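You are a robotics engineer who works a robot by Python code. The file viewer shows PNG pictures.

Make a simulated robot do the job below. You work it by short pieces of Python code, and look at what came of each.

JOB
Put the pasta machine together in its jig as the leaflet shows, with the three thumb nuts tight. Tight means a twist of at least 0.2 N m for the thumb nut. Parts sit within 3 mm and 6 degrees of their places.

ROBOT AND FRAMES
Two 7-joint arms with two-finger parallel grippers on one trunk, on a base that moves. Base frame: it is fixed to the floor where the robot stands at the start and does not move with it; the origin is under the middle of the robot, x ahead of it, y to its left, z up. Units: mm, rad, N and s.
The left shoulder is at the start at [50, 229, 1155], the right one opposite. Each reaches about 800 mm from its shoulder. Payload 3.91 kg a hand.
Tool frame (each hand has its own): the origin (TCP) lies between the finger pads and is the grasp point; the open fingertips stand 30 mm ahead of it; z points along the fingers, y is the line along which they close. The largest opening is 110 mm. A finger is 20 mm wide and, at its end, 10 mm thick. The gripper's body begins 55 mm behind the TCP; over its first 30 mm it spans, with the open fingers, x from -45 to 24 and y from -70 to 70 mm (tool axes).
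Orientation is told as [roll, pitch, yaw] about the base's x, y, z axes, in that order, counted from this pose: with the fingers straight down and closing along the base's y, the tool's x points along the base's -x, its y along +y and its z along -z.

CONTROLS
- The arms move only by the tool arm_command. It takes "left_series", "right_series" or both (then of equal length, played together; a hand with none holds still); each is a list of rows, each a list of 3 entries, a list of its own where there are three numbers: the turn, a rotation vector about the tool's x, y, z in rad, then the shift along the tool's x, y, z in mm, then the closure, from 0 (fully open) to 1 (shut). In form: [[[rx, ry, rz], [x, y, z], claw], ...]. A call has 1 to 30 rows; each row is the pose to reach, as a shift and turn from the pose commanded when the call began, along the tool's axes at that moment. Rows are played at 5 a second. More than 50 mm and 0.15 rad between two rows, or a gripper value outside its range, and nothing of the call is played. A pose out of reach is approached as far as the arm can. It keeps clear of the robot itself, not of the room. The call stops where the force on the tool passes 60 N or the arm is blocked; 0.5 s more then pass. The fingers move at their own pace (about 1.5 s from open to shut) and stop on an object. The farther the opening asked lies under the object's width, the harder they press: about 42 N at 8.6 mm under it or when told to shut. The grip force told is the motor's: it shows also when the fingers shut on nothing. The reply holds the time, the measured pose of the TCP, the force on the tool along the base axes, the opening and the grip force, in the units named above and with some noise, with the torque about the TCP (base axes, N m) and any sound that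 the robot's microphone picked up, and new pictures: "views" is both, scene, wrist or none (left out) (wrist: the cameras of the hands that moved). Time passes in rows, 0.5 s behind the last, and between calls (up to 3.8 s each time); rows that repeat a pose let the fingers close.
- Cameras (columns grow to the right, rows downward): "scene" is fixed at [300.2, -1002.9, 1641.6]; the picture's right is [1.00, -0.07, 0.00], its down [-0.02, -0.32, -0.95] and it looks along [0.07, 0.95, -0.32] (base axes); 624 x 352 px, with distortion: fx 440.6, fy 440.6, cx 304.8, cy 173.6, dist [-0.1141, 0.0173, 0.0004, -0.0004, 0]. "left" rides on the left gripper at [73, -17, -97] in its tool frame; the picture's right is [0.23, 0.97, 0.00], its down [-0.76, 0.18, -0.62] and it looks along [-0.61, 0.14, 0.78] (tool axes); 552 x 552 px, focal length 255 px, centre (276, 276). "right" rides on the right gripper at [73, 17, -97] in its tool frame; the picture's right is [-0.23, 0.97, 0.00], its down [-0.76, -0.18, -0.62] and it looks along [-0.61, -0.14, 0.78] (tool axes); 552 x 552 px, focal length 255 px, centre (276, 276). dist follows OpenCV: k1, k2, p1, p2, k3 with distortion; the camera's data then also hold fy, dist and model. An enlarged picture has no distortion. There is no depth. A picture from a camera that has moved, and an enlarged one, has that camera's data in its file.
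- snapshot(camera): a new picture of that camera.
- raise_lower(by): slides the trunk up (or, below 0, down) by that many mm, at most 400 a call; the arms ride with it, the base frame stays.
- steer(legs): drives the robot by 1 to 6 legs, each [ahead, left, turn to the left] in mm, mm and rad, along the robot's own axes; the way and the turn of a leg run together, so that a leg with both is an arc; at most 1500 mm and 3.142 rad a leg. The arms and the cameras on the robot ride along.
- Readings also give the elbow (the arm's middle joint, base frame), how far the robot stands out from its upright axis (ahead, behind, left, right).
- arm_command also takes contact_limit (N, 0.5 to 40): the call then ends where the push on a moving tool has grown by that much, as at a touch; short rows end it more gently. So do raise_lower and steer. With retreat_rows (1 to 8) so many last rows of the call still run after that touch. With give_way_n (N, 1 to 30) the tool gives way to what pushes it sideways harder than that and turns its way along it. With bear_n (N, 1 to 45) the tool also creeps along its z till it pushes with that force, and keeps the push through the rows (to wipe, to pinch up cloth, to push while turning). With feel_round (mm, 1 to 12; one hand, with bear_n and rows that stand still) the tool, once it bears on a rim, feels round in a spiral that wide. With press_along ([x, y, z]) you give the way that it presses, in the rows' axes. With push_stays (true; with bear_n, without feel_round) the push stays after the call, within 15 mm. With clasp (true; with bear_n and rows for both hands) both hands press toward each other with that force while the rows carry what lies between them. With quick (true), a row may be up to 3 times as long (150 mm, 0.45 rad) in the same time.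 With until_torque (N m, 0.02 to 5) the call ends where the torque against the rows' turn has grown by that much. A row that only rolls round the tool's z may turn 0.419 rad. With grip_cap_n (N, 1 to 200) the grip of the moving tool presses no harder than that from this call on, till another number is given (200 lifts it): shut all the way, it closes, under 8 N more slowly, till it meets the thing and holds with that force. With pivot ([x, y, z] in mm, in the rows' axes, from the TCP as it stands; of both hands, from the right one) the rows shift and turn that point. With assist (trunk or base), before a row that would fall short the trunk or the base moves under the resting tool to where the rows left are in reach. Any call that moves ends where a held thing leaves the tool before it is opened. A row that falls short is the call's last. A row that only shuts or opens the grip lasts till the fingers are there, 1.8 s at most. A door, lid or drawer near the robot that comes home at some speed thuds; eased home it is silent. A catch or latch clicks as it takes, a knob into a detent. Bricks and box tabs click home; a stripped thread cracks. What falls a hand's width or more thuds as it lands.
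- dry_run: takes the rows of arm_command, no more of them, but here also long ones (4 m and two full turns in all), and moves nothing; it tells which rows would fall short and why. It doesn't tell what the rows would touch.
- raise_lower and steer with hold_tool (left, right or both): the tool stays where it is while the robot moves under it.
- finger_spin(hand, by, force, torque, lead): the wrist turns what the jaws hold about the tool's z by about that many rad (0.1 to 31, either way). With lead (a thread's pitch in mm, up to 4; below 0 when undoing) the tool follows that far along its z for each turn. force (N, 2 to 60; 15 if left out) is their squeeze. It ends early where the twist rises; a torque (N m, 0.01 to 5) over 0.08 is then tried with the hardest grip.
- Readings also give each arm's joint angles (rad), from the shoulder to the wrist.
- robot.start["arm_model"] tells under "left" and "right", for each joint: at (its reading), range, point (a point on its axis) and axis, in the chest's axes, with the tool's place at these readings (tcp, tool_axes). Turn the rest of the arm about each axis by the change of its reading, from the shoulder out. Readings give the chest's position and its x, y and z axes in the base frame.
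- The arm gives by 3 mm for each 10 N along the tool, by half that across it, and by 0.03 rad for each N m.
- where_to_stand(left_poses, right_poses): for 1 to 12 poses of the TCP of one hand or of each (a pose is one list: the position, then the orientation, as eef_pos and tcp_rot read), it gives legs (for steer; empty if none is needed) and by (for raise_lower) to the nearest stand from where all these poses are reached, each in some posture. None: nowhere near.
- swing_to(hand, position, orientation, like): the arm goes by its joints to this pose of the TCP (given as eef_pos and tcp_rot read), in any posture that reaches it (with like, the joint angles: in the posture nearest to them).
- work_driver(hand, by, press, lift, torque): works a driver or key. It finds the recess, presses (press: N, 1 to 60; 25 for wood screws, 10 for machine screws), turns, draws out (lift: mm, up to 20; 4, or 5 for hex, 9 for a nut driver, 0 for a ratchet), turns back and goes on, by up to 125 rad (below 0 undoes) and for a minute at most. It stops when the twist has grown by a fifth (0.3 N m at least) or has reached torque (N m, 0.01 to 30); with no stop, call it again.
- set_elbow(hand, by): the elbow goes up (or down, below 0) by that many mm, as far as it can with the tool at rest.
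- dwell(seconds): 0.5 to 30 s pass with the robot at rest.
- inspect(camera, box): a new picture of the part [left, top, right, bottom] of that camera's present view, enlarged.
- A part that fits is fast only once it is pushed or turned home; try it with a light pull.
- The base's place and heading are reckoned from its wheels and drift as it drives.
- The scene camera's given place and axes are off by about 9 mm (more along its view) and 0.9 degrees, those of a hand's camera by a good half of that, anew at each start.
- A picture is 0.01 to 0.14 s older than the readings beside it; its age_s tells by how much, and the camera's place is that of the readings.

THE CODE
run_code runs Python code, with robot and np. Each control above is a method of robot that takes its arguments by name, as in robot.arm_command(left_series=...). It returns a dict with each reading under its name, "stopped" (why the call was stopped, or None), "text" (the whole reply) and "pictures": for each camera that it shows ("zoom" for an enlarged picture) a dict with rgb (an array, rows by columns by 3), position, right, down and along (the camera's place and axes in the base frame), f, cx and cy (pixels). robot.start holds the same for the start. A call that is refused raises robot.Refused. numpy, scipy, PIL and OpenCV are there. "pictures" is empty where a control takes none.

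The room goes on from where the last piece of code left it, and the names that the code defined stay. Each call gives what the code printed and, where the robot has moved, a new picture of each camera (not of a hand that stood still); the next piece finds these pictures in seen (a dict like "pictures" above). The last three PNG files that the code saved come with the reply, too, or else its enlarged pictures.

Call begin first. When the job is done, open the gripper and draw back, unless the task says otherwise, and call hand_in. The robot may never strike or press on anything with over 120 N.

Request:
begin()

```text
The code runs in /workdir/runs/start0.
clock: 0.0
left_eef_pos: [291.5, 382.1, 1036.3]
left_tcp_rot: [-0.001, 0.0, 0.001]
left_contact_force: [-0.2, 0.5, 0.3]
left_torque: [-0.01, -0.05, -0.01]
left_grip_width: 109.9
left_gripper_force: 0.1
left_joint angles: [0.538, 1.819, -0.38, 2.265, 1.843, -1.564, 0.585]
left_elbow: [28.9, 529.3, 1227.3]
right_eef_pos: [285.6, 35.9, 1109.2]
right_tcp_rot: [0.0, 0.0, 0.001]
right_contact_force: [0.0, -0.2, -0.1]
right_torque: [0.0, 0.0, 0.02]
right_grip_width: 110.2
right_gripper_force: 0.0
right_joint angles: [1.901, 0.154, -1.377, 1.918, -1.178, 1.677, -1.321]
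right_elbow: [340.1, -257.6, 1261.0]
trunk travel left (down, up): [-375.0, 128.0]
robot x, y, heading: [1.1, 3.6, -0.003]
stands out: [407.0, 295.0, 601.0, 316.0]
chest position: [-0.2, -0.9, 1154.7]
chest axes: [[1.0, 0.0, 0.0], [0.0, 1.0, 0.0], [0.0, 0.0, 1.0]]
at 0 s; pictures: scene, right, left
```

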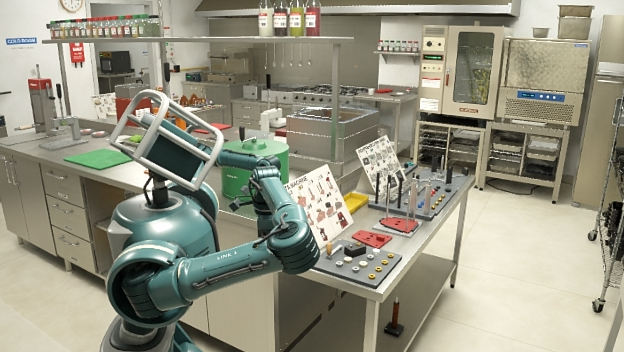

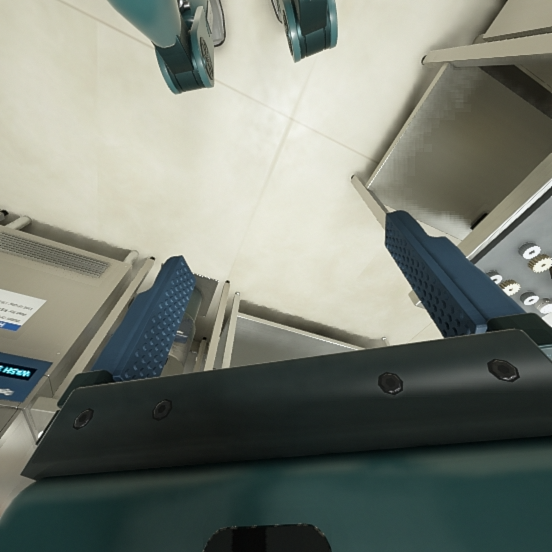

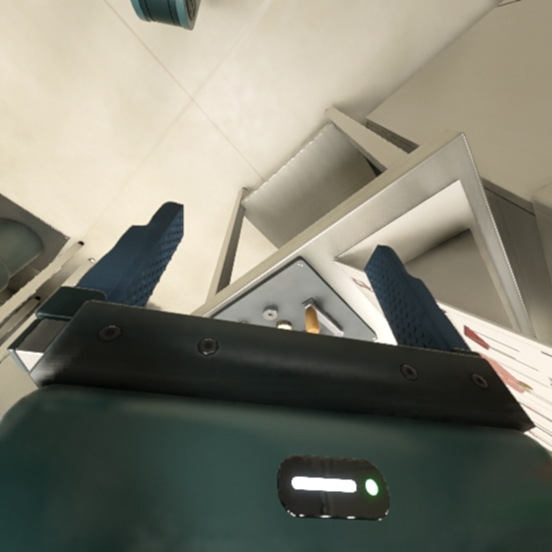

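```python
import json
print(robot.start.keys())
print(robot.start['arm_model'])
from PIL import Image
def save(img,name):
    Image.fromarray(np.asarray(img).astype(np.uint8)).save(name)
r=robot.inspect(camera='scene',box=[270,130,480,310])
print(r['text'])
z=r['pictures']['zoom']; print({k:v for k,v in z.items() if k!='rgb'}, z['rgb'].shape)
save(z['rgb'],'a.png')
r=robot.inspect(camera='scene',box=[275,160,365,255])
save(r['pictures']['zoom']['rgb'],'b.png')
r=robot.inspect(camera='scene',box=[310,215,420,300])
save(r['pictures']['zoom']['rgb'],'c.png')
```

```text
dict_keys(['stopped', 'text', 'clock', 'left_eef_pos', 'left_tcp_rot', 'left_contact_force', 'left_torque', 'left_grip_width', 'left_gripper_force', 'left_joint angles', 'left_elbow', 'right_eef_pos', 'right_tcp_rot', 'right_contact_force', 'right_torque', 'right_grip_width', 'right_gripper_force', 'right_joint angles', 'right_elbow', 'trunk travel left (down, up)', 'robot x, y, heading', 'stands out', 'chest position', 'chest axes', 'pictures', 'arm_model'])
{'left': {'at': [0.53774, 1.81776, -0.37996, 2.26631, 1.8422, -1.56416, 0.58434], 'range': [[-1.15192, 2.96706], [-0.40143, 2.56563], [-2.56563, 2.56563], [0.03491, 2.51327], [-2.86234, 2.86234], [-2.00713, 2.00713], [-3.00197, 3.00197]], 'point': [[50.0, 164.6, 0.0], [50.0, 229.0, 0.0], [38.4, 319.2, 19.5], [30.8, 531.4, 68.4], [121.5, 494.5, 73.2], [291.7, 382.0, 71.9], [291.7, 382.0, 16.9]], 'axis': [[0.0, -1.0, 0.0], [0.8589, 0.0, 0.5122], [0.1253, -0.9696, -0.21], [0.1427, 0.2271, -0.9634], [-0.8341, 0.5516, 0.0065], [-0.5517, -0.8341, 0.0], [-0.0001, 0.0, 1.0]], 'slides': [False, False, False, False, False, False, False], 'tcp': [291.7, 382.0, -118.1], 'tool_axes': [[-1.0, 0.0, -0.0001], [0.0, 1.0, 0.0], [0.0001, 0.0, -1.0]]}, 'right': {'at': [1.90101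, 0.15307, -1.37759, 1.91864, -1.17897, 1.67813, -1.32191], 'range': [[-1.15192, 2.96706], [-0.40143, 2.56563], [-2.56563, 2.56563], [0.03491, 2.51327], [-2.86234, 2.86234], [-2.00713, 2.00713], [-3.00197, 3.00197]], 'point': [[50.0, -164.6, 0.0], [50.0, -229.0, 0.0], [136.9, -243.2, 29.8], [341.4, -256.8, 103.9], [336.1, -160.6, 121.8], [286.3, 36.0, 143.7], [286.3, 36.0, 88.7]], 'axis': [[0.0, -1.0, 0.0], [0.3242, 0.0, -0.946], [0.9349, -0.1524, 0.3204], [-0.3459, -0.1898, 0.9189], [-0.2442, 0.9638, 0.1072], [-0.9694, -0.2456, 0.0], [0.0, 0.0001, -1.0]], 'slides': [False, False, False, False, False, False, False], 'tcp': [286.3, 36.1, -46.3], 'tool_axes': [[-1.0, 0.0008, 0.0], [0.0008, 1.0, 0.0001], [0.0, 0.0001, -1.0]]}}
1.89 times; it has an f, cx and cy of its own
{'position': array([  300.2, -1002.9,  1641.6]), 'right': array([ 0.9975, -0.0702,  0.    ]), 'down': array([-0.0223, -0.3175, -0.948 ]), 'along': array([ 0.0665,  0.9456, -0.3183]), 'f': 834.2, 'cx': 174.3, 'cy': 84.1, 'age_s': 0.045} (350, 624, 3)
at 0 s; pictures: a.png, b.png, c.png
```

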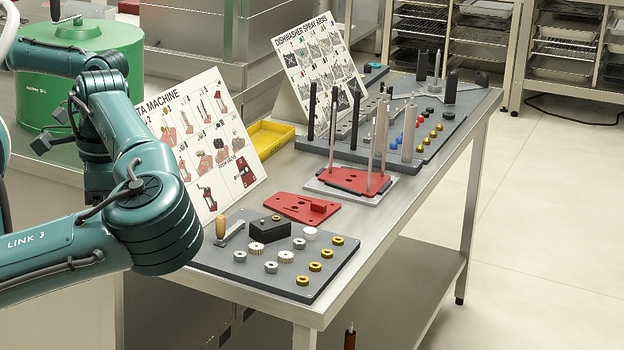

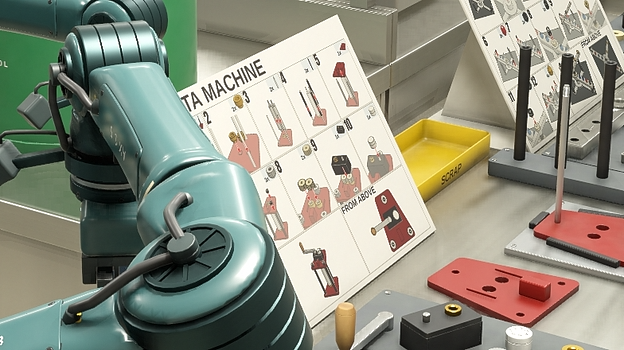

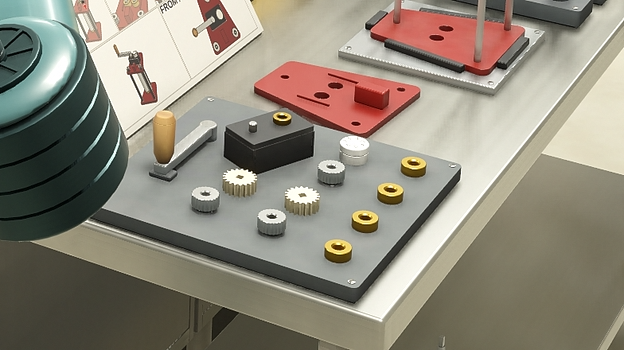

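```python
import cv2
from scipy.spatial.transform import Rotation as Rot
np.set_printoptions(precision=3,suppress=True,linewidth=160)
def ray(p,u,v):
    if 'dist' in p:
        K=np.array([[p['f'],0,p['cx']],[0,p.get('fy',p['f']),p['cy']],[0,0,1]])
        x,y=cv2.undistortPoints(np.array([[[u,v]]],float),K,np.array(p['dist'],float))[0,0]
    else:
        x=(u-p['cx'])/p['f'];y=(v-p['cy'])/p['f']
    d=np.array(p['right'])*x+np.array(p['down'])*y+np.array(p['along'])
    return np.array(p['position'],float),d/np.linalg.norm(d)
def onz(p,u,v,z):
    o,d=ray(p,u,v); return o+d*(z-o[2])/d[2]
sc=robot.start['pictures']['scene']; print({k:v for k,v in sc.items() if k!='rgb'})
for z in (750,800,850,900):
    print(z,[onz(sc,*uv,z) for uv in [(382,295),(474,177),(385,225),(371,238),(357,265)]])
print(onz(sc,453,287,0))
r=robot.inspect(camera='scene',box=[350,160,450,240])
save(r['pictures']['zoom']['rgb'],'a.png')
r=robot.inspect(camera='scene',box=[280,160,360,210])
save(r['pictures']['zoom']['rgb'],'b.png')
r=robot.inspect(camera='scene',box=[290,200,370,250])
save(r['pictures']['zoom']['rgb'],'c.png')
```

```text
{'position': array([  300.2, -1002.9,  1641.6]), 'right': array([ 0.998, -0.07 ,  0.   ]), 'down': array([-0.022, -0.318, -0.948]), 'along': array([ 0.067,  0.946, -0.318]), 'f': 440.6, 'cx': 304.8, 'cy': 173.6, 'fy': 440.6, 'dist': array([-0.114,  0.017,  0.   , -0.   ,  0.   ]), 'model': 'radial', 'age_s': 0.045}
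750 [array([663.242, 289.472, 750.   ]), array([1549.124, 1503.896,  750.   ]), array([811.856, 856.209, 750.   ]), array([716.966, 728.205, 750.   ]), array([612.502, 501.38 , 750.   ])]
800 [array([642.883, 216.997, 800.   ]), array([1479.086, 1363.318,  800.   ]), array([783.163, 751.952, 800.   ]), array([693.594, 631.126, 800.   ]), array([594.988, 417.022, 800.   ])]
850 [array([622.524, 144.522, 850.   ]), array([1409.048, 1222.739,  850.   ]), array([754.469, 647.695, 850.   ]), array([670.223, 534.047, 850.   ]), array([577.475, 332.663, 850.   ])]
900 [array([602.165,  72.047, 900.   ]), array([1339.009, 1082.161,  900.   ]), array([725.776, 543.438, 900.   ]), array([646.851, 436.969, 900.   ]), array([559.961, 248.305, 900.   ])]
[1467.203 1421.727    0.   ]
at 0 s; pictures: a.png, b.png, c.png
```

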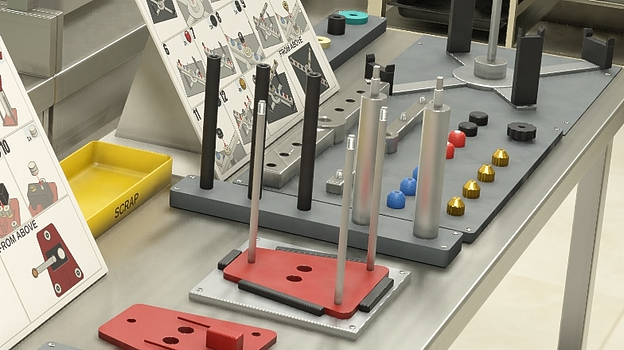

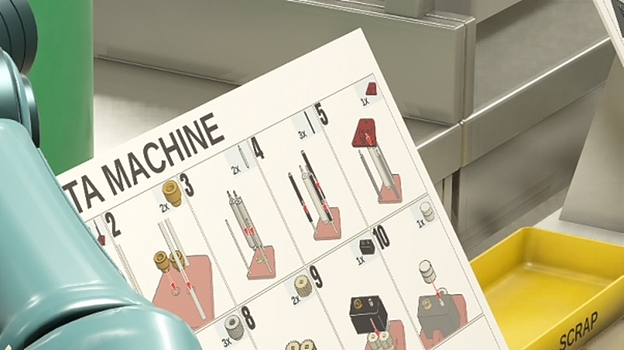

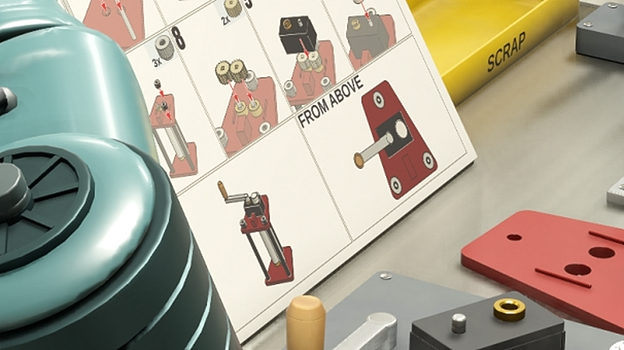

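```python
rp=robot.start['pictures']['right']; lp=robot.start['pictures']['left']
for n,uv in dict(dw1=(133,252),dw2=(152,258),dw0=(3,212),leg1=(227,282),leg2=(238,294),leg3=(383,340),tleg=(355,177),tleg2=(425,60),wheel1=(185,92),wheel2=(315,58)).items():
    print(n,onz(rp,*uv,0))
for n,uv in dict(tleg=(245,190),tleg2=(328,112)).items():
    print(n,onz(lp,*uv,0))
for n,uv in dict(cart=(598,311),cart2=(592,240),oven=(555,202),oven2=(481,190)).items():
    print(n,onz(sc,*uv,0))
def tri(obs):
    A=np.zeros((3,3));b=np.zeros(3)
    for p,u,v in obs:
        o,d=ray(p,u,v);M=np.eye(3)-np.outer(d,d);A+=M;b+=M@o
    X=np.linalg.solve(A,b)
    res=[np.linalg.norm(np.cross(X-ray(p,u,v)[0],ray(p,u,v)[1])) for p,u,v in obs]
    return X,np.array(res)
print(tri([(lp,300,257),(sc,376,286)]))
print(tri([(lp,463,132),(sc,270,264)]))
save(cv2.resize(rp['rgb'],None,fx=2,fy=2),'a.png')
save(cv2.resize(sc['rgb'],None,fx=2,fy=2),'b.png')
```

```text
dw1 [ 799.866 -910.877    0.   ]
dw2 [ 861.418 -828.11     0.   ]
dw0 [  435.118 -1412.544     0.   ]
leg1 [1129.904 -471.204    0.   ]
leg2 [1241.321 -437.133    0.   ]
leg3 [1944.505  483.314    0.   ]
tleg [665.32  324.144   0.   ]
tleg2 [302.656 586.797   0.   ]
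wheel1 [ 191.255 -299.34     0.   ]
wheel2 [206.432 200.49    0.   ]
tleg [651.092 322.696   0.   ]
tleg2 [287.017 580.993   0.   ]
cart [2290.519 1042.752    0.   ]
cart2 [2924.898 1961.209    0.   ]
oven [3114.2   2793.986    0.   ]
oven2 [2489.293 3191.235    0.   ]
(array([650.456, 531.905, 583.176]), array([68.07, 68.07]))
(array([245.405, 677.919, 665.226]), array([22.005, 22.005]))
at 0 s; pictures: a.png, b.png
```

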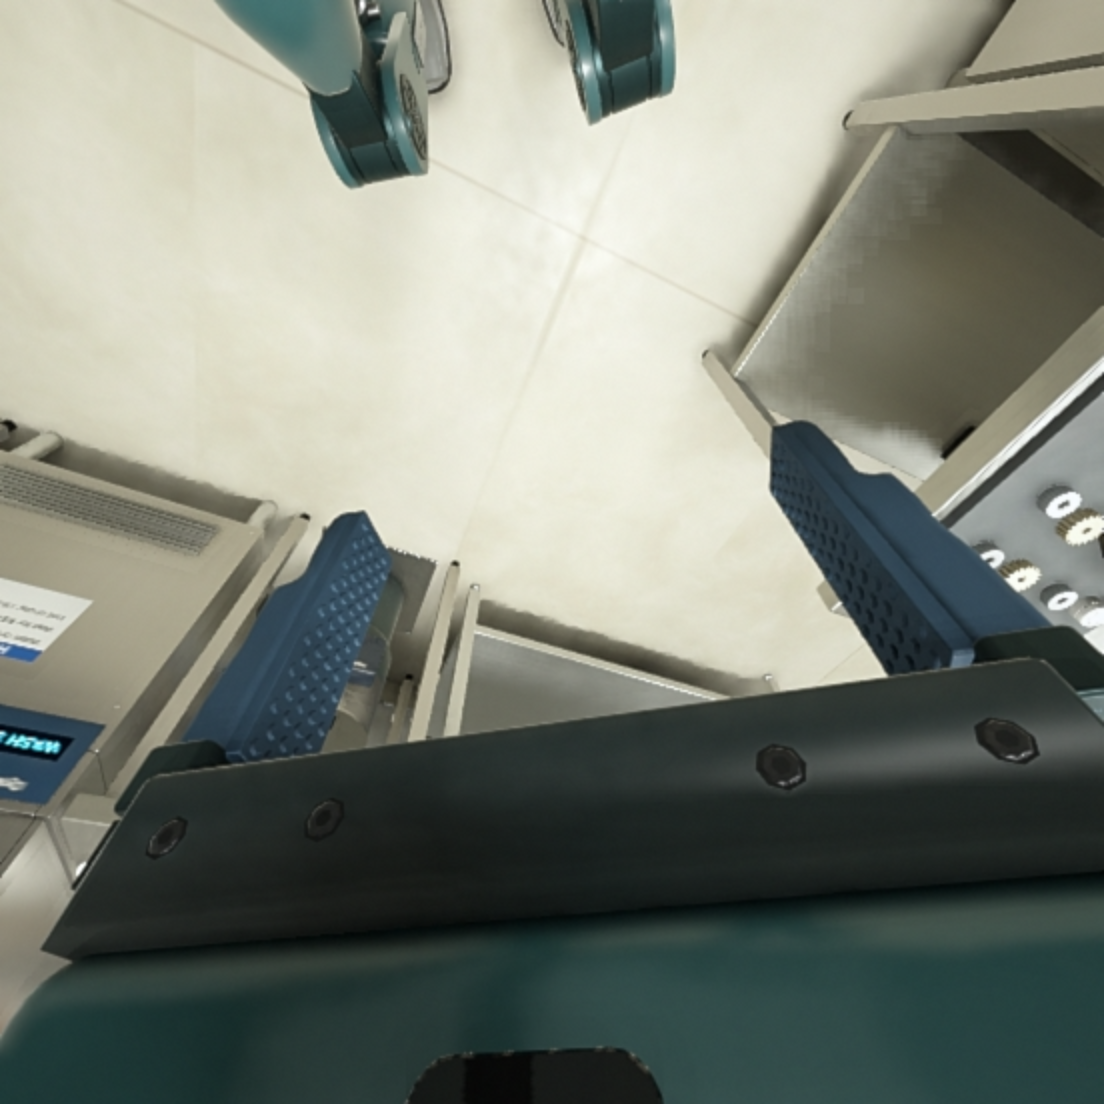

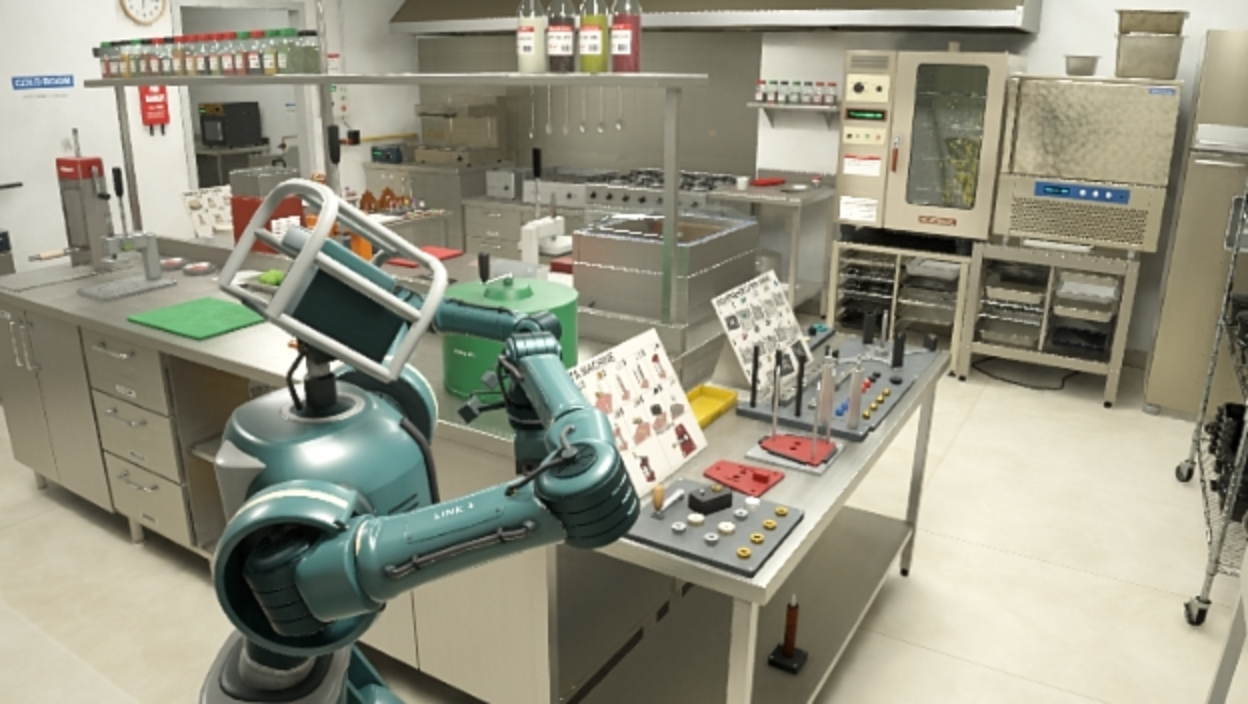

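```python
R0=np.diag([-1.,1,-1])
def Rm(rpy): return Rot.from_euler('xyz',rpy).as_matrix()@R0
def rpy(R): return Rot.from_matrix(R@R0.T).as_euler('xyz')
S={'last':robot.start}
def upd(r):
    S['last']=r; return r
def pose(h,r=None):
    r=r or S['last']; return np.array(r[h+'_eef_pos'],float),Rm(r[h+'_tcp_rot'])
def brief(r,hs=('left','right')):
    for h in hs:
        if h+'_eef_pos' in r:
            print(h,'pos',r[h+'_eef_pos'],'rot',r[h+'_tcp_rot'],'F',r[h+'_contact_force'],'T',r[h+'_torque'],'w',r[h+'_grip_width'],'gf',r[h+'_gripper_force'],'el',r[h+'_elbow'])
    print('stopped:',r['stopped'],'| t',r.get('clock'),'base',r.get('robot x, y, heading'),'out',r.get('stands out'),'chest',r.get('chest position'))
r=upd(robot.raise_lower(by=110)); print(r['text'])
```

```text
clock: 2.0
left_eef_pos: [290.5, 380.3, 1146.3]
left_tcp_rot: [-0.001, 0.002, 0.001]
left_contact_force: [-0.5, 0.0, 1.1]
left_torque: [0.02, 0.0, 0.03]
left_grip_width: 109.9
left_gripper_force: 0.0
left_joint angles: [0.531, 1.822, -0.372, 2.265, 1.847, -1.564, 0.583]
left_elbow: [32.0, 529.9, 1334.6]
right_eef_pos: [286.4, 36.4, 1218.7]
right_tcp_rot: [0.0, 0.0, -0.001]
right_contact_force: [-0.5, -0.7, 0.3]
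right_torque: [0.03, -0.02, -0.01]
right_grip_width: 110.2
right_gripper_force: 0.1
right_joint angles: [1.904, 0.154, -1.377, 1.916, -1.175, 1.679, -1.323]
right_elbow: [342.2, -254.5, 1369.8]
trunk travel left (down, up): [-485.0, 18.0]
robot x, y, heading: [1.1, 3.6, -0.003]
stands out: [406.0, 295.0, 600.0, 315.0]
chest position: [-0.1, -0.5, 1263.4]
chest axes: [[1.0, 0.0, -0.0002], [0.0, 1.0, -0.0001], [0.0002, 0.0001, 1.0]]
at 2 s; pictures: scene, right, left
```

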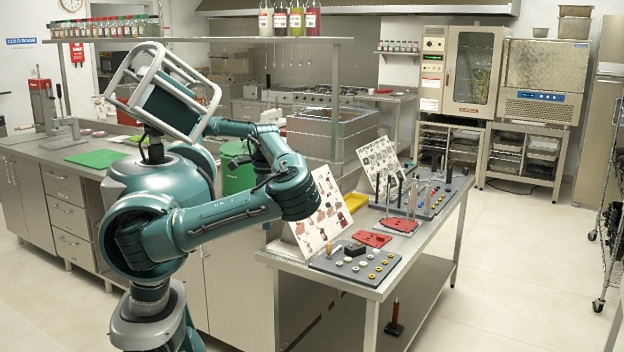

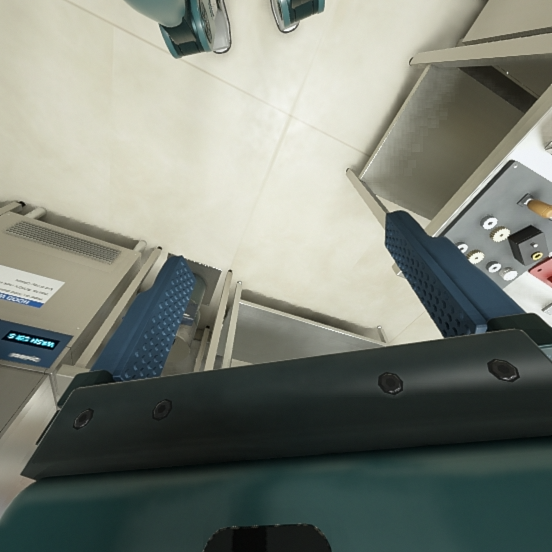

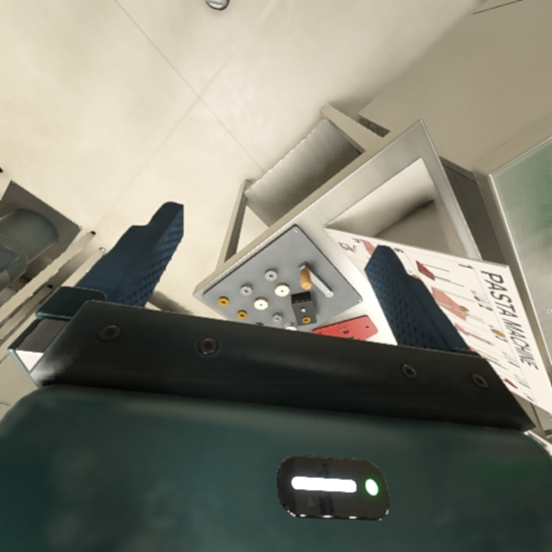

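```python
sc=seen['scene'];lp=seen['left'];rp=seen['right']
print(tri([(lp,193,293),(sc,382,295)]))
print(tri([(lp,421,119),(sc,254,252)]))
print(tri([(lp,224,301),(sc,371,276)]))
for n,uv in dict(dw1=(141,243),dw2=(160,249),dw0=(22,204),leg1=(231,271),leg2=(241,283),leg3=(381,328),tleg=(349,170),tleg2=(412,62)).items():
    print(n,onz(rp,*uv,0))
r=robot.inspect(camera='scene',box=[265,155,375,265]); save(r['pictures']['zoom']['rgb'],'a.png')
r=robot.inspect(camera='left',box=[380,220,552,420]); save(r['pictures']['zoom']['rgb'],'b.png')
r=robot.inspect(camera='right',box=[150,230,430,400]); save(r['pictures']['zoom']['rgb'],'c.png')
```

```text
(array([662.395, 260.617, 779.127]), array([11.211, 11.211]))
(array([213.961, 602.924, 769.13 ]), array([8.726, 8.726]))
(array([639.206, 337.81 , 810.106]), array([12.697, 12.697]))
dw1 [ 802.021 -917.767    0.   ]
dw2 [ 866.514 -828.266    0.   ]
dw0 [  436.289 -1409.36      0.   ]
leg1 [1125.234 -463.518    0.   ]
leg2 [1237.349 -431.99     0.   ]
leg3 [1930.989  497.927    0.   ]
tleg [660.903 318.349   0.   ]
tleg2 [301.661 583.668   0.   ]
at 2 s; pictures: a.png, b.png, c.png
```

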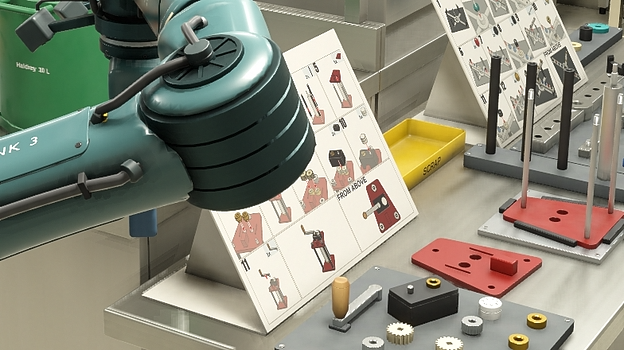

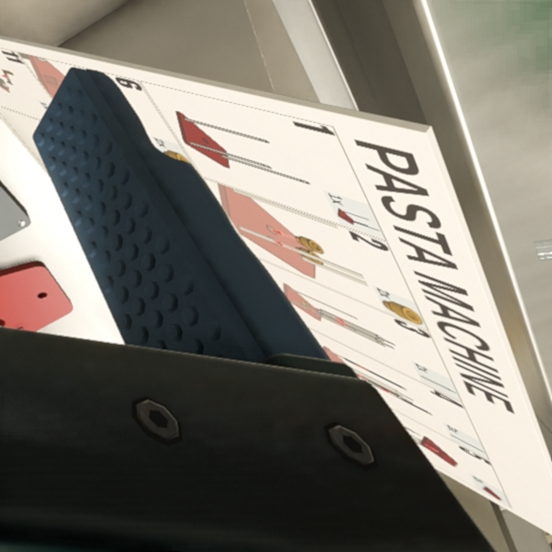

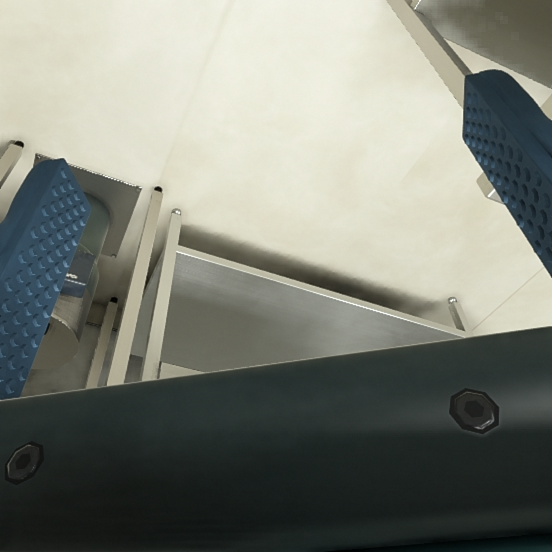

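```python
CL={'left':0.0,'right':0.0}
def rows_to(h,p,R,claw=None,step=40,rstep=0.12,n=None,start=None):
    p0,Rr=start if start is not None else pose(h)
    if R is None: R=Rr
    if p is None: p=p0
    d=Rr.T@(np.array(p,float)-p0); rv=Rot.from_matrix(Rr.T@R).as_rotvec()
    if n is None: n=int(max(1,np.ceil(np.linalg.norm(d)/step),np.ceil(np.linalg.norm(rv)/rstep)))
    c=CL[h] if claw is None else claw
    return [[(rv*(i/n)).tolist(),(d*(i/n)).tolist(),float(c)] for i in range(1,n+1)]
def cmd(h,rows,**kw):
    r=upd(robot.arm_command(**{h+'_series':rows},**kw)); CL[h]=rows[-1][2]; return r
def moveto(h,p=None,R=None,claw=None,step=40,rstep=0.12,hold=0,v=True,**kw):
    while True:
        rows=rows_to(h,p,R,claw,step,rstep)
        if len(rows)+hold<=30:
            r=cmd(h,rows+[rows[-1]]*hold,**kw); break
        r=cmd(h,rows[:25],**kw)
        if r['stopped']: break
    if v: brief(r,[h])
    return r
print(robot.dry_run(right_series=rows_to('right',[300,-200,1220],Rm([0,0,0])))['text'])
print(robot.dry_run(left_series=rows_to('left',[300,200,1220],Rm([0,0,0])))['text'])
r=moveto('right',[300,-200,1220],Rm([0,0,0])); print(r['text'])
r=moveto('left',[300,200,1220],Rm([0,0,0]))
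```

```text
every row is in reach
every row is in reach
right pos [301.0, -200.0, 1223.7] rot [0.003, -0.001, -0.001] F [0.0, 0.1, 0.6] T [0.0, 0.01, 0.01] w 110.2 gf 0.0 el [228.3, -477.5, 1314.2]
stopped: None | t 3.6 base [1.1, 3.6, -0.003] out [347.0, 295.0, 600.0, 540.0] chest [0.3, -0.5, 1262.8]
clock: 3.6
left_eef_pos: [291.5, 382.1, 1148.0]
left_tcp_rot: [-0.001, 0.0, 0.001]
left_contact_force: [0.2, -0.8, -0.1]
left_torque: [0.0, -0.01, -0.01]
left_grip_width: 109.9
left_gripper_force: 0.1
left_joint angles: [0.532, 1.822, -0.367, 2.264, 1.85, -1.569, 0.583]
left_elbow: [32.3, 530.3, 1333.6]
right_eef_pos: [301.0, -200.0, 1223.7]
right_tcp_rot: [0.003, -0.001, -0.001]
right_contact_force: [0.0, 0.1, 0.6]
right_torque: [0.0, 0.01, 0.01]
right_grip_width: 110.2
right_gripper_force: 0.0
right_joint angles: [1.824, 0.979, -1.248, 2.267, -1.103, 1.869, -1.758]
right_elbow: [228.3, -477.5, 1314.2]
right joints allow a turn about the tool's z of: [4.887, -1.222]
trunk travel left (down, up): [-485.0, 18.0]
robot x, y, heading: [1.1, 3.6, -0.003]
stands out: [347.0, 295.0, 600.0, 540.0]
chest position: [0.3, -0.5, 1262.8]
chest axes: [[1.0, 0.0, 0.0001], [0.0, 1.0, 0.0001], [-0.0001, -0.0001, 1.0]]
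left pos [300.9, 197.9, 1221.4] rot [-0.001, 0.0, 0.001] F [-0.2, -0.1, 0.1] T [0.01, 0.01, 0.0] w 109.9 gf 0.1 el [245.0, 468.7, 1288.7]
stopped: None | t 6.1 base [1.1, 3.6, -0.003] out [347.0, 295.0, 536.0, 540.0] chest [-0.6, 0.4, 1265.0]
at 6 s; pictures: scene, right, left
```

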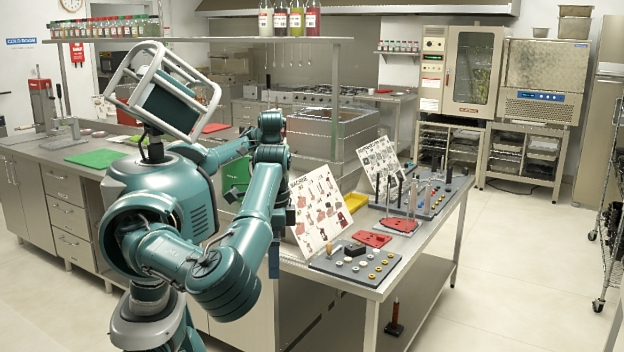

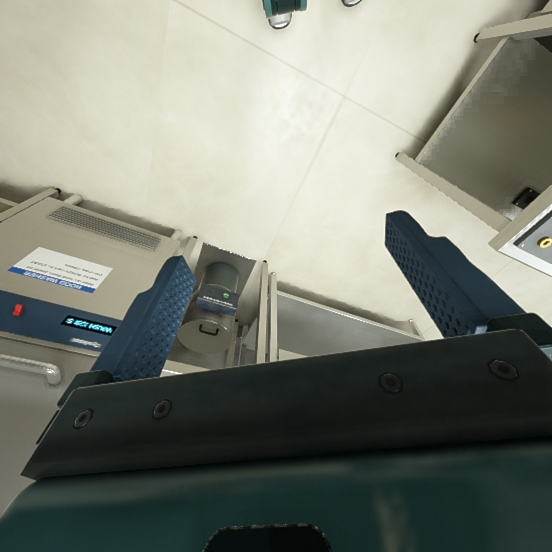

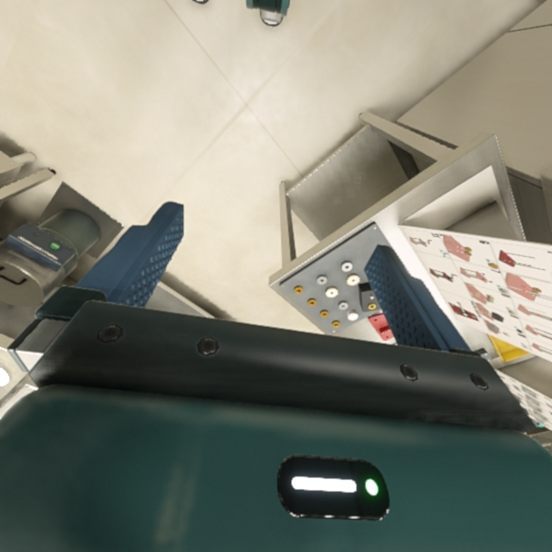

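```python
r=upd(robot.steer(legs=[[0,0,2.504]])); brief(r)
r=upd(robot.steer(legs=[[-600,0,0]])); brief(r)
```

```text
left pos [-357.5, 24.5, 1220.1] rot [0.0, -0.001, 2.493] F [-0.2, -0.5, 0.1] T [-0.02, 0.0, -0.02] w 109.9 gf 0.2 el [-481.1, -224.9, 1289.1]
right pos [-121.7, 341.1, 1223.3] rot [0.0, 0.0, 2.492] F [-0.4, -0.8, -0.2] T [0.02, -0.01, 0.0] w 110.2 gf 0.0 el [102.7, 520.4, 1316.8]
stopped: None | t 12.4 base [1.6, -0.1, 2.492] out [347.0, 295.0, 535.0, 539.0] chest [-0.7, 0.1, 1265.0]
left pos [121.5, -333.7, 1221.5] rot [0.0, 0.0, 2.468] F [-0.1, 0.0, -0.1] T [-0.02, -0.05, 0.03] w 109.9 gf 0.0 el [-5.5, -577.1, 1289.8]
right pos [366.7, -20.4, 1222.2] rot [-0.002, -0.001, 2.465] F [0.2, -0.1, 0.7] T [0.0, 0.0, 0.05] w 110.2 gf 0.0 el [595.5, 150.1, 1318.0]
stopped: None | t 15.9 base [479.4, -367.7, 2.467] out [348.0, 295.0, 535.0, 540.0] chest [478.9, -366.6, 1264.5]
at 16 s; pictures: scene, right, left
```

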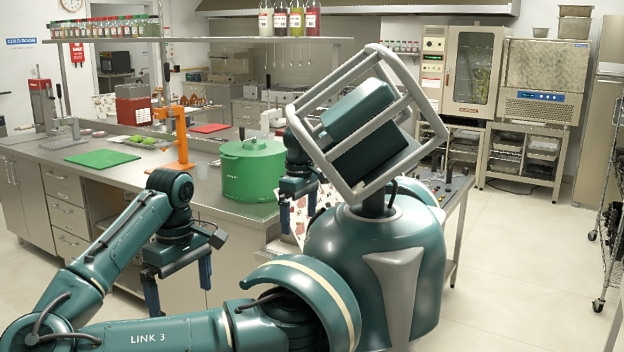

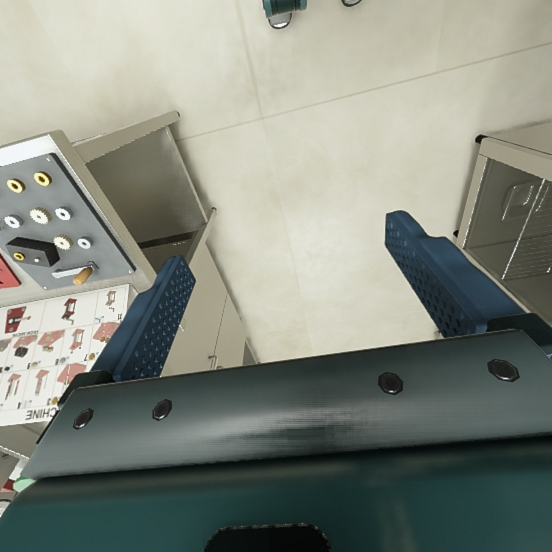

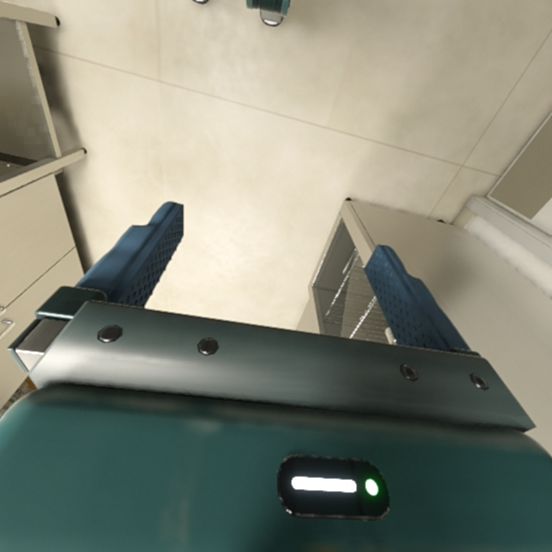

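```python
C=np.array([662.,260]); TH=2.501
def tab(P):
    d=np.array(P[:2])-C
    return np.array([d@[np.sin(TH),-np.cos(TH)], d@[np.cos(TH),np.sin(TH)]]+list(P[2:3]))
r=upd(robot.steer(legs=[[-165,0,0.034]])); brief(r)
print(tab(r['robot x, y, heading'][:2]))
```

```text
left pos [251.0, -445.5, 1219.6] rot [0.001, 0.0, 2.497] F [-0.5, -0.7, -0.3] T [-0.03, -0.03, 0.01] w 109.9 gf 0.0 el [130.4, -693.4, 1290.9]
right pos [486.5, -125.0, 1223.2] rot [0.001, 0.0, 2.498] F [-0.3, 0.1, 0.1] T [-0.01, 0.0, 0.01] w 110.2 gf 0.1 el [709.6, 53.3, 1318.1]
stopped: None | t 17.8 base [603.1, -464.8, 2.499] out [348.0, 295.0, 535.0, 540.0] chest [609.8, -465.7, 1264.5]
[-616.305 -385.969]
at 18 s; pictures: scene, right, left
```

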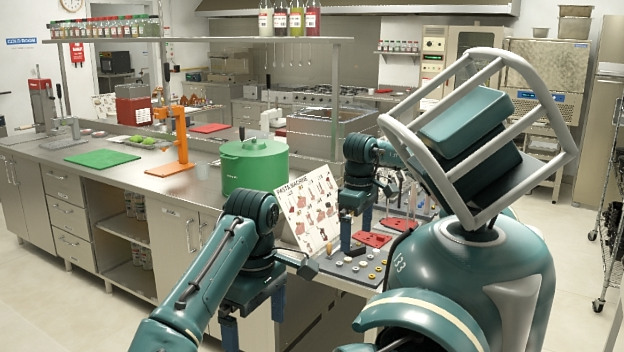

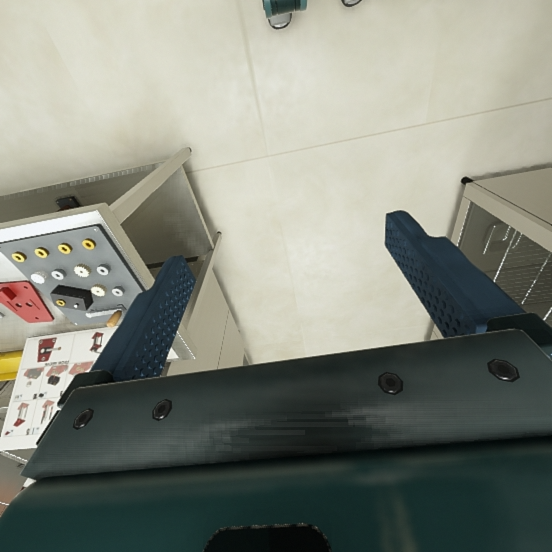

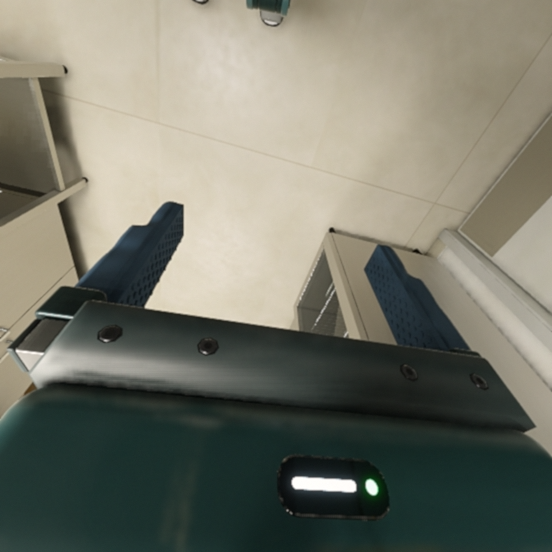

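```python
rp=seen['right'];lp=seen['left']
print('leg',tab(onz(rp,190,149,0)),tab(onz(lp,66,70,0)),'corner',tab(onz(rp,106,203,775)),'edge',tab(onz(rp,0,224,775)))
print('bumper',tab(onz(rp,280,28,80)),tab(onz(lp,272,25,80)))
r=upd(robot.steer(legs=[[0,-500,0]])); brief(r)
print(tab(r['robot x, y, heading'][:2]))
```

```text
leg [29.425 14.953  0.   ] [30.903 12.285  0.   ] corner [-11.711 -31.301 775.   ] edge [263.293 -43.586 775.   ]
bumper [-474.133 -282.067   80.   ] [-751.837 -291.773   80.   ]
left pos [538.6, -54.4, 1220.4] rot [0.001, 0.0, 2.488] F [0.5, 0.7, 0.3] T [0.02, 0.03, -0.01] w 109.9 gf 0.0 el [414.9, -300.4, 1289.5]
right pos [777.6, 262.8, 1223.6] rot [0.001, 0.0, 2.488] F [-0.7, 0.0, 1.2] T [-0.02, 0.01, 0.0] w 110.2 gf 0.1 el [1000.7, 437.7, 1318.6]
stopped: None | t 22.5 base [893.6, -80.4, 2.494] out [347.0, 295.0, 534.0, 541.0] chest [895.8, -79.5, 1265.5]
[-134.492 -389.13 ]
at 22 s; pictures: scene, right, left
```

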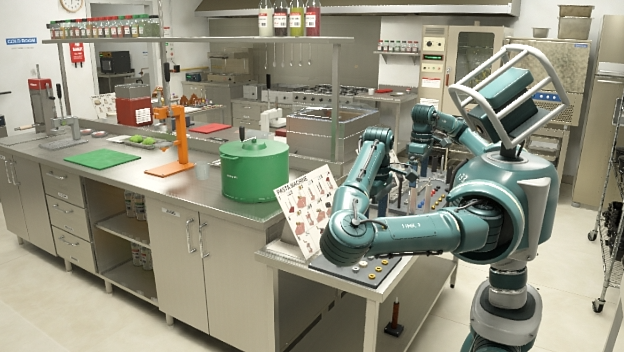

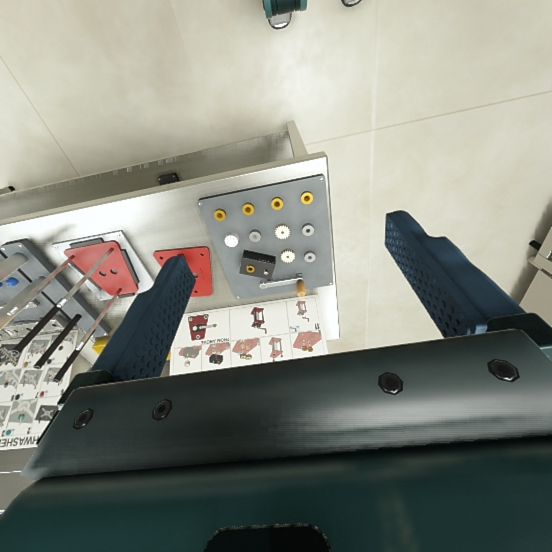

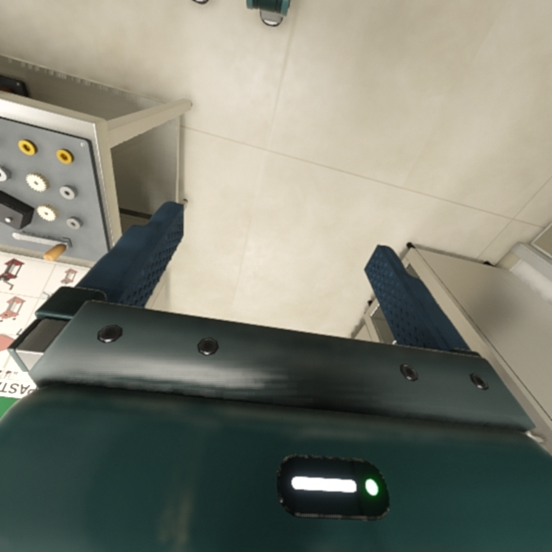

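```python
rp=seen['right']
for n,uv,z in [('corner',(326,152),775),('edge',(0,218),775),('jig',(103,268),795),('plate',(185,272),780),('tray',(268,238),790),('stand',(15,243),790)]:
    print(n,tab(onz(rp,*uv,z)))
r=upd(robot.steer(legs=[[0,-520,0.0],[70,0,0]])); brief(r)
print(tab(r['robot x, y, heading'][:2]))
```

```text
corner [-13.584 -20.996 775.   ]
edge [736.104 -62.413 775.   ]
jig [579.086 110.153 795.   ]
plate [389.945 182.682 780.   ]
tray [145.433 130.44  790.   ]
stand [740.664  -3.791 790.   ]
left pos [784.2, 383.3, 1220.6] rot [0.001, 0.0, 2.495] F [0.4, 0.0, 0.0] T [-0.04, 0.01, -0.04] w 109.9 gf 0.2 el [662.8, 139.4, 1288.0]
right pos [1021.3, 702.8, 1223.0] rot [0.0, -0.002, 2.492] F [0.5, -0.3, -1.1] T [-0.01, 0.05, -0.01] w 110.2 gf 0.1 el [1246.6, 878.0, 1318.4]
stopped: None | t 28.5 base [1141.0, 361.6, 2.494] out [347.0, 295.0, 535.0, 540.0] chest [1141.7, 360.2, 1264.5]
[ 367.741 -323.311]
at 29 s; pictures: scene, right, left
```

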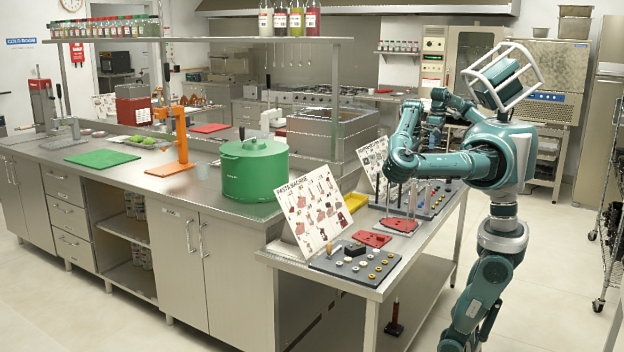

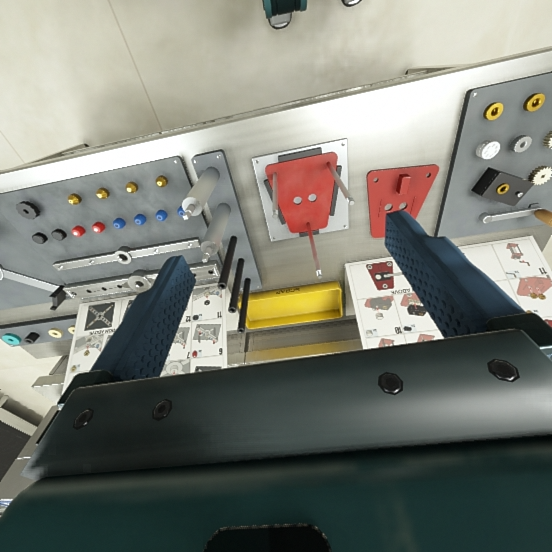

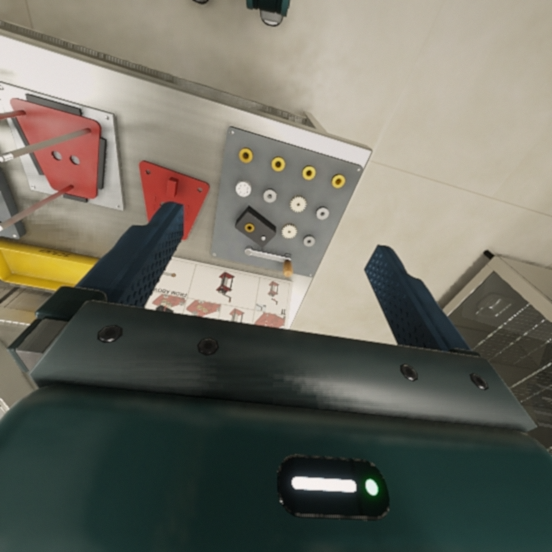

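```python
r=robot.inspect(camera='scene',box=[268,160,348,205]); save(r['pictures']['zoom']['rgb'],'a.png')
r=robot.inspect(camera='scene',box=[275,190,355,235]); save(r['pictures']['zoom']['rgb'],'b.png')
r=robot.inspect(camera='scene',box=[285,215,365,260]); save(r['pictures']['zoom']['rgb'],'c.png')
```

```text
at 29 s; pictures: a.png, b.png, c.png
```

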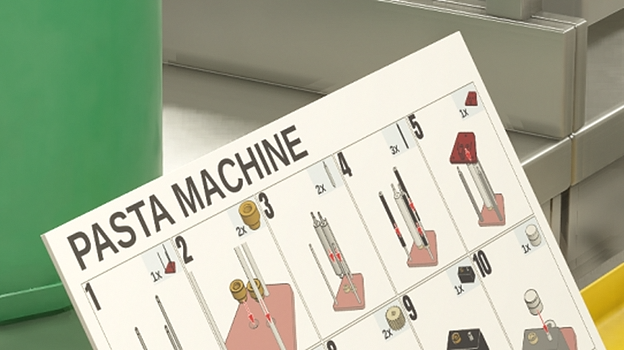

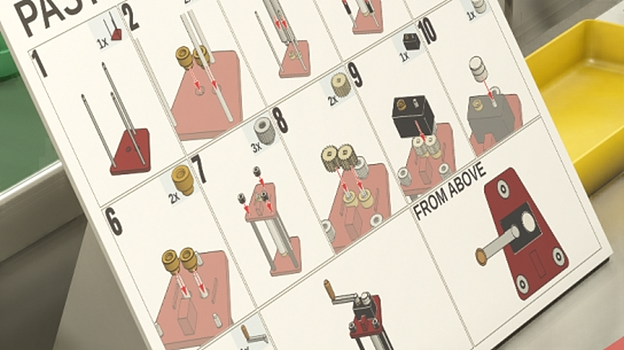

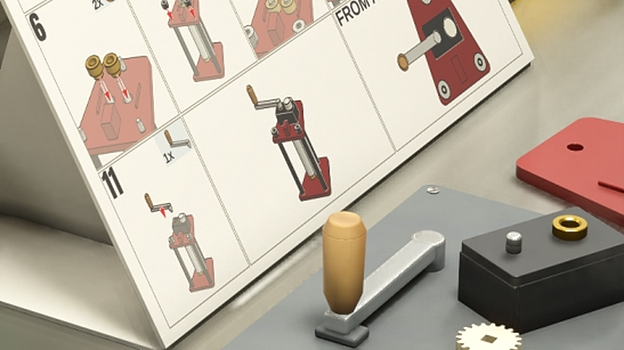

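```python
import time
t0=time.time()
L=[]
for i in range(8):
    r=upd(robot.dwell(seconds=0.5)); L.append(r['right_eef_pos']+r['right_tcp_rot']+r['robot x, y, heading']+r['chest position']+r['right_contact_force'])
print(np.array(L)); print(time.time()-t0)
print(r['text'])
L=[]
for i in range(5):
    r=robot.snapshot(camera='right'); p=r['pictures']['right']; L.append(np.r_[p['position'],p['right'],p['along']])
print(np.array2string(np.array(L),precision=4)); print(r.keys(), r['text'], p.keys()); print(time.time()-t0)
```

```text
[[1020.6    702.    1223.9      0.      -0.002    2.492 1140.7    361.7      2.494 1142.3    360.6   1265.7      0.3      1.       0.   ]
 [1020.5    702.1   1223.9      0.      -0.002    2.492 1140.7    361.8      2.494 1142.2    360.7   1265.7     -0.6      1.9     -0.1  ]
 [1020.5    702.1   1223.9      0.      -0.002    2.492 1140.7    361.8      2.494 1142.2    360.7   1265.7     -0.2     -0.6      0.2  ]
 [1020.5    702.    1223.9      0.      -0.002    2.492 1140.7    361.8      2.494 1142.2    360.7   1265.7     -0.4     -0.4     -0.5  ]
 [1020.5    702.    1223.9      0.      -0.002    2.492 1140.7    361.8      2.494 1142.2    360.7   1265.7      0.4      0.6      0.5  ]
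 [1020.5    702.    1223.9      0.      -0.002    2.492 1140.7    361.8      2.494 1142.2    360.7   1265.7      0.6     -0.5     -0.3  ]
 [1020.5    702.    1223.9      0.      -0.002    2.492 1140.7    361.8      2.494 1142.2    360.7   1265.7      0.       0.4     -0.2  ]
 [1020.5    702.    1223.9      0.      -0.002    2.492 1140.7    361.8      2.494 1142.2    360.7   1265.7     -0.5      1.       0.6  ]]
2.741086483001709
clock: 32.6
left_eef_pos: [783.7, 383.7, 1220.8]
left_tcp_rot: [0.001, 0.0, 2.495]
left_contact_force: [-0.2, 0.3, 0.4]
left_mean force: [0.08, -0.35, 0.06]
left_torque: [0.0, -0.03, 0.0]
left_grip_width: 109.9
left_gripper_force: 0.1
left_joint angles: [1.641, 0.932, -1.058, 2.285, 1.998, -1.96, 1.449]
left_elbow: [662.8, 139.4, 1288.0]
right_eef_pos: [1020.5, 702.0, 1223.9]
right_tcp_rot: [0.0, -0.002, 2.492]
right_contact_force: [-0.5, 1.0, 0.6]
right_mean force: [0.28, -0.24, -0.43]
right_torque: [0.01, -0.01, -0.04]
right_grip_width: 110.2
right_gripper_force: 0.1
right_joint angles: [1.815, 0.977, -1.251, 2.269, -1.114, 1.868, -1.756]
right_elbow: [1240.9, 881.2, 1316.3]
trunk travel left (down, up): [-485.0, 18.0]
robot x, y, heading: [1140.7, 361.8, 2.494]
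stands out: [347.0, 295.0, 535.0, 540.0]
chest position: [1142.2, 360.7, 1265.7]
chest axes: [[-0.7974, 0.6034, 0.0], [-0.6034, -0.7974, 0.0], [0.0, 0.0, 1.0]]
[[1069.      645.1    1320.8      -0.7683   -0.6401   -0.0012   -0.3979    0.4791   -0.7824]
 [1069.      645.1    1320.8      -0.7683   -0.6401   -0.0012   -0.3979    0.4791   -0.7824]
 [1069.      645.1    1320.8      -0.7683   -0.6401   -0.0012   -0.3979    0.4791   -0.7824]
 [1069.      645.1    1320.8      -0.7683   -0.6401   -0.0012   -0.3979    0.4791   -0.7824]
 [1069.      645.1    1320.8      -0.7683   -0.6401   -0.0012   -0.3979    0.4791   -0.7824]]
dict_keys(['stopped', 'text', 'taken', 'pictures']) taken dict_keys(['position', 'right', 'down', 'along', 'f', 'cx', 'cy', 'age_s', 'rgb'])
7.698490381240845
at 33 s; pictures: scene
```

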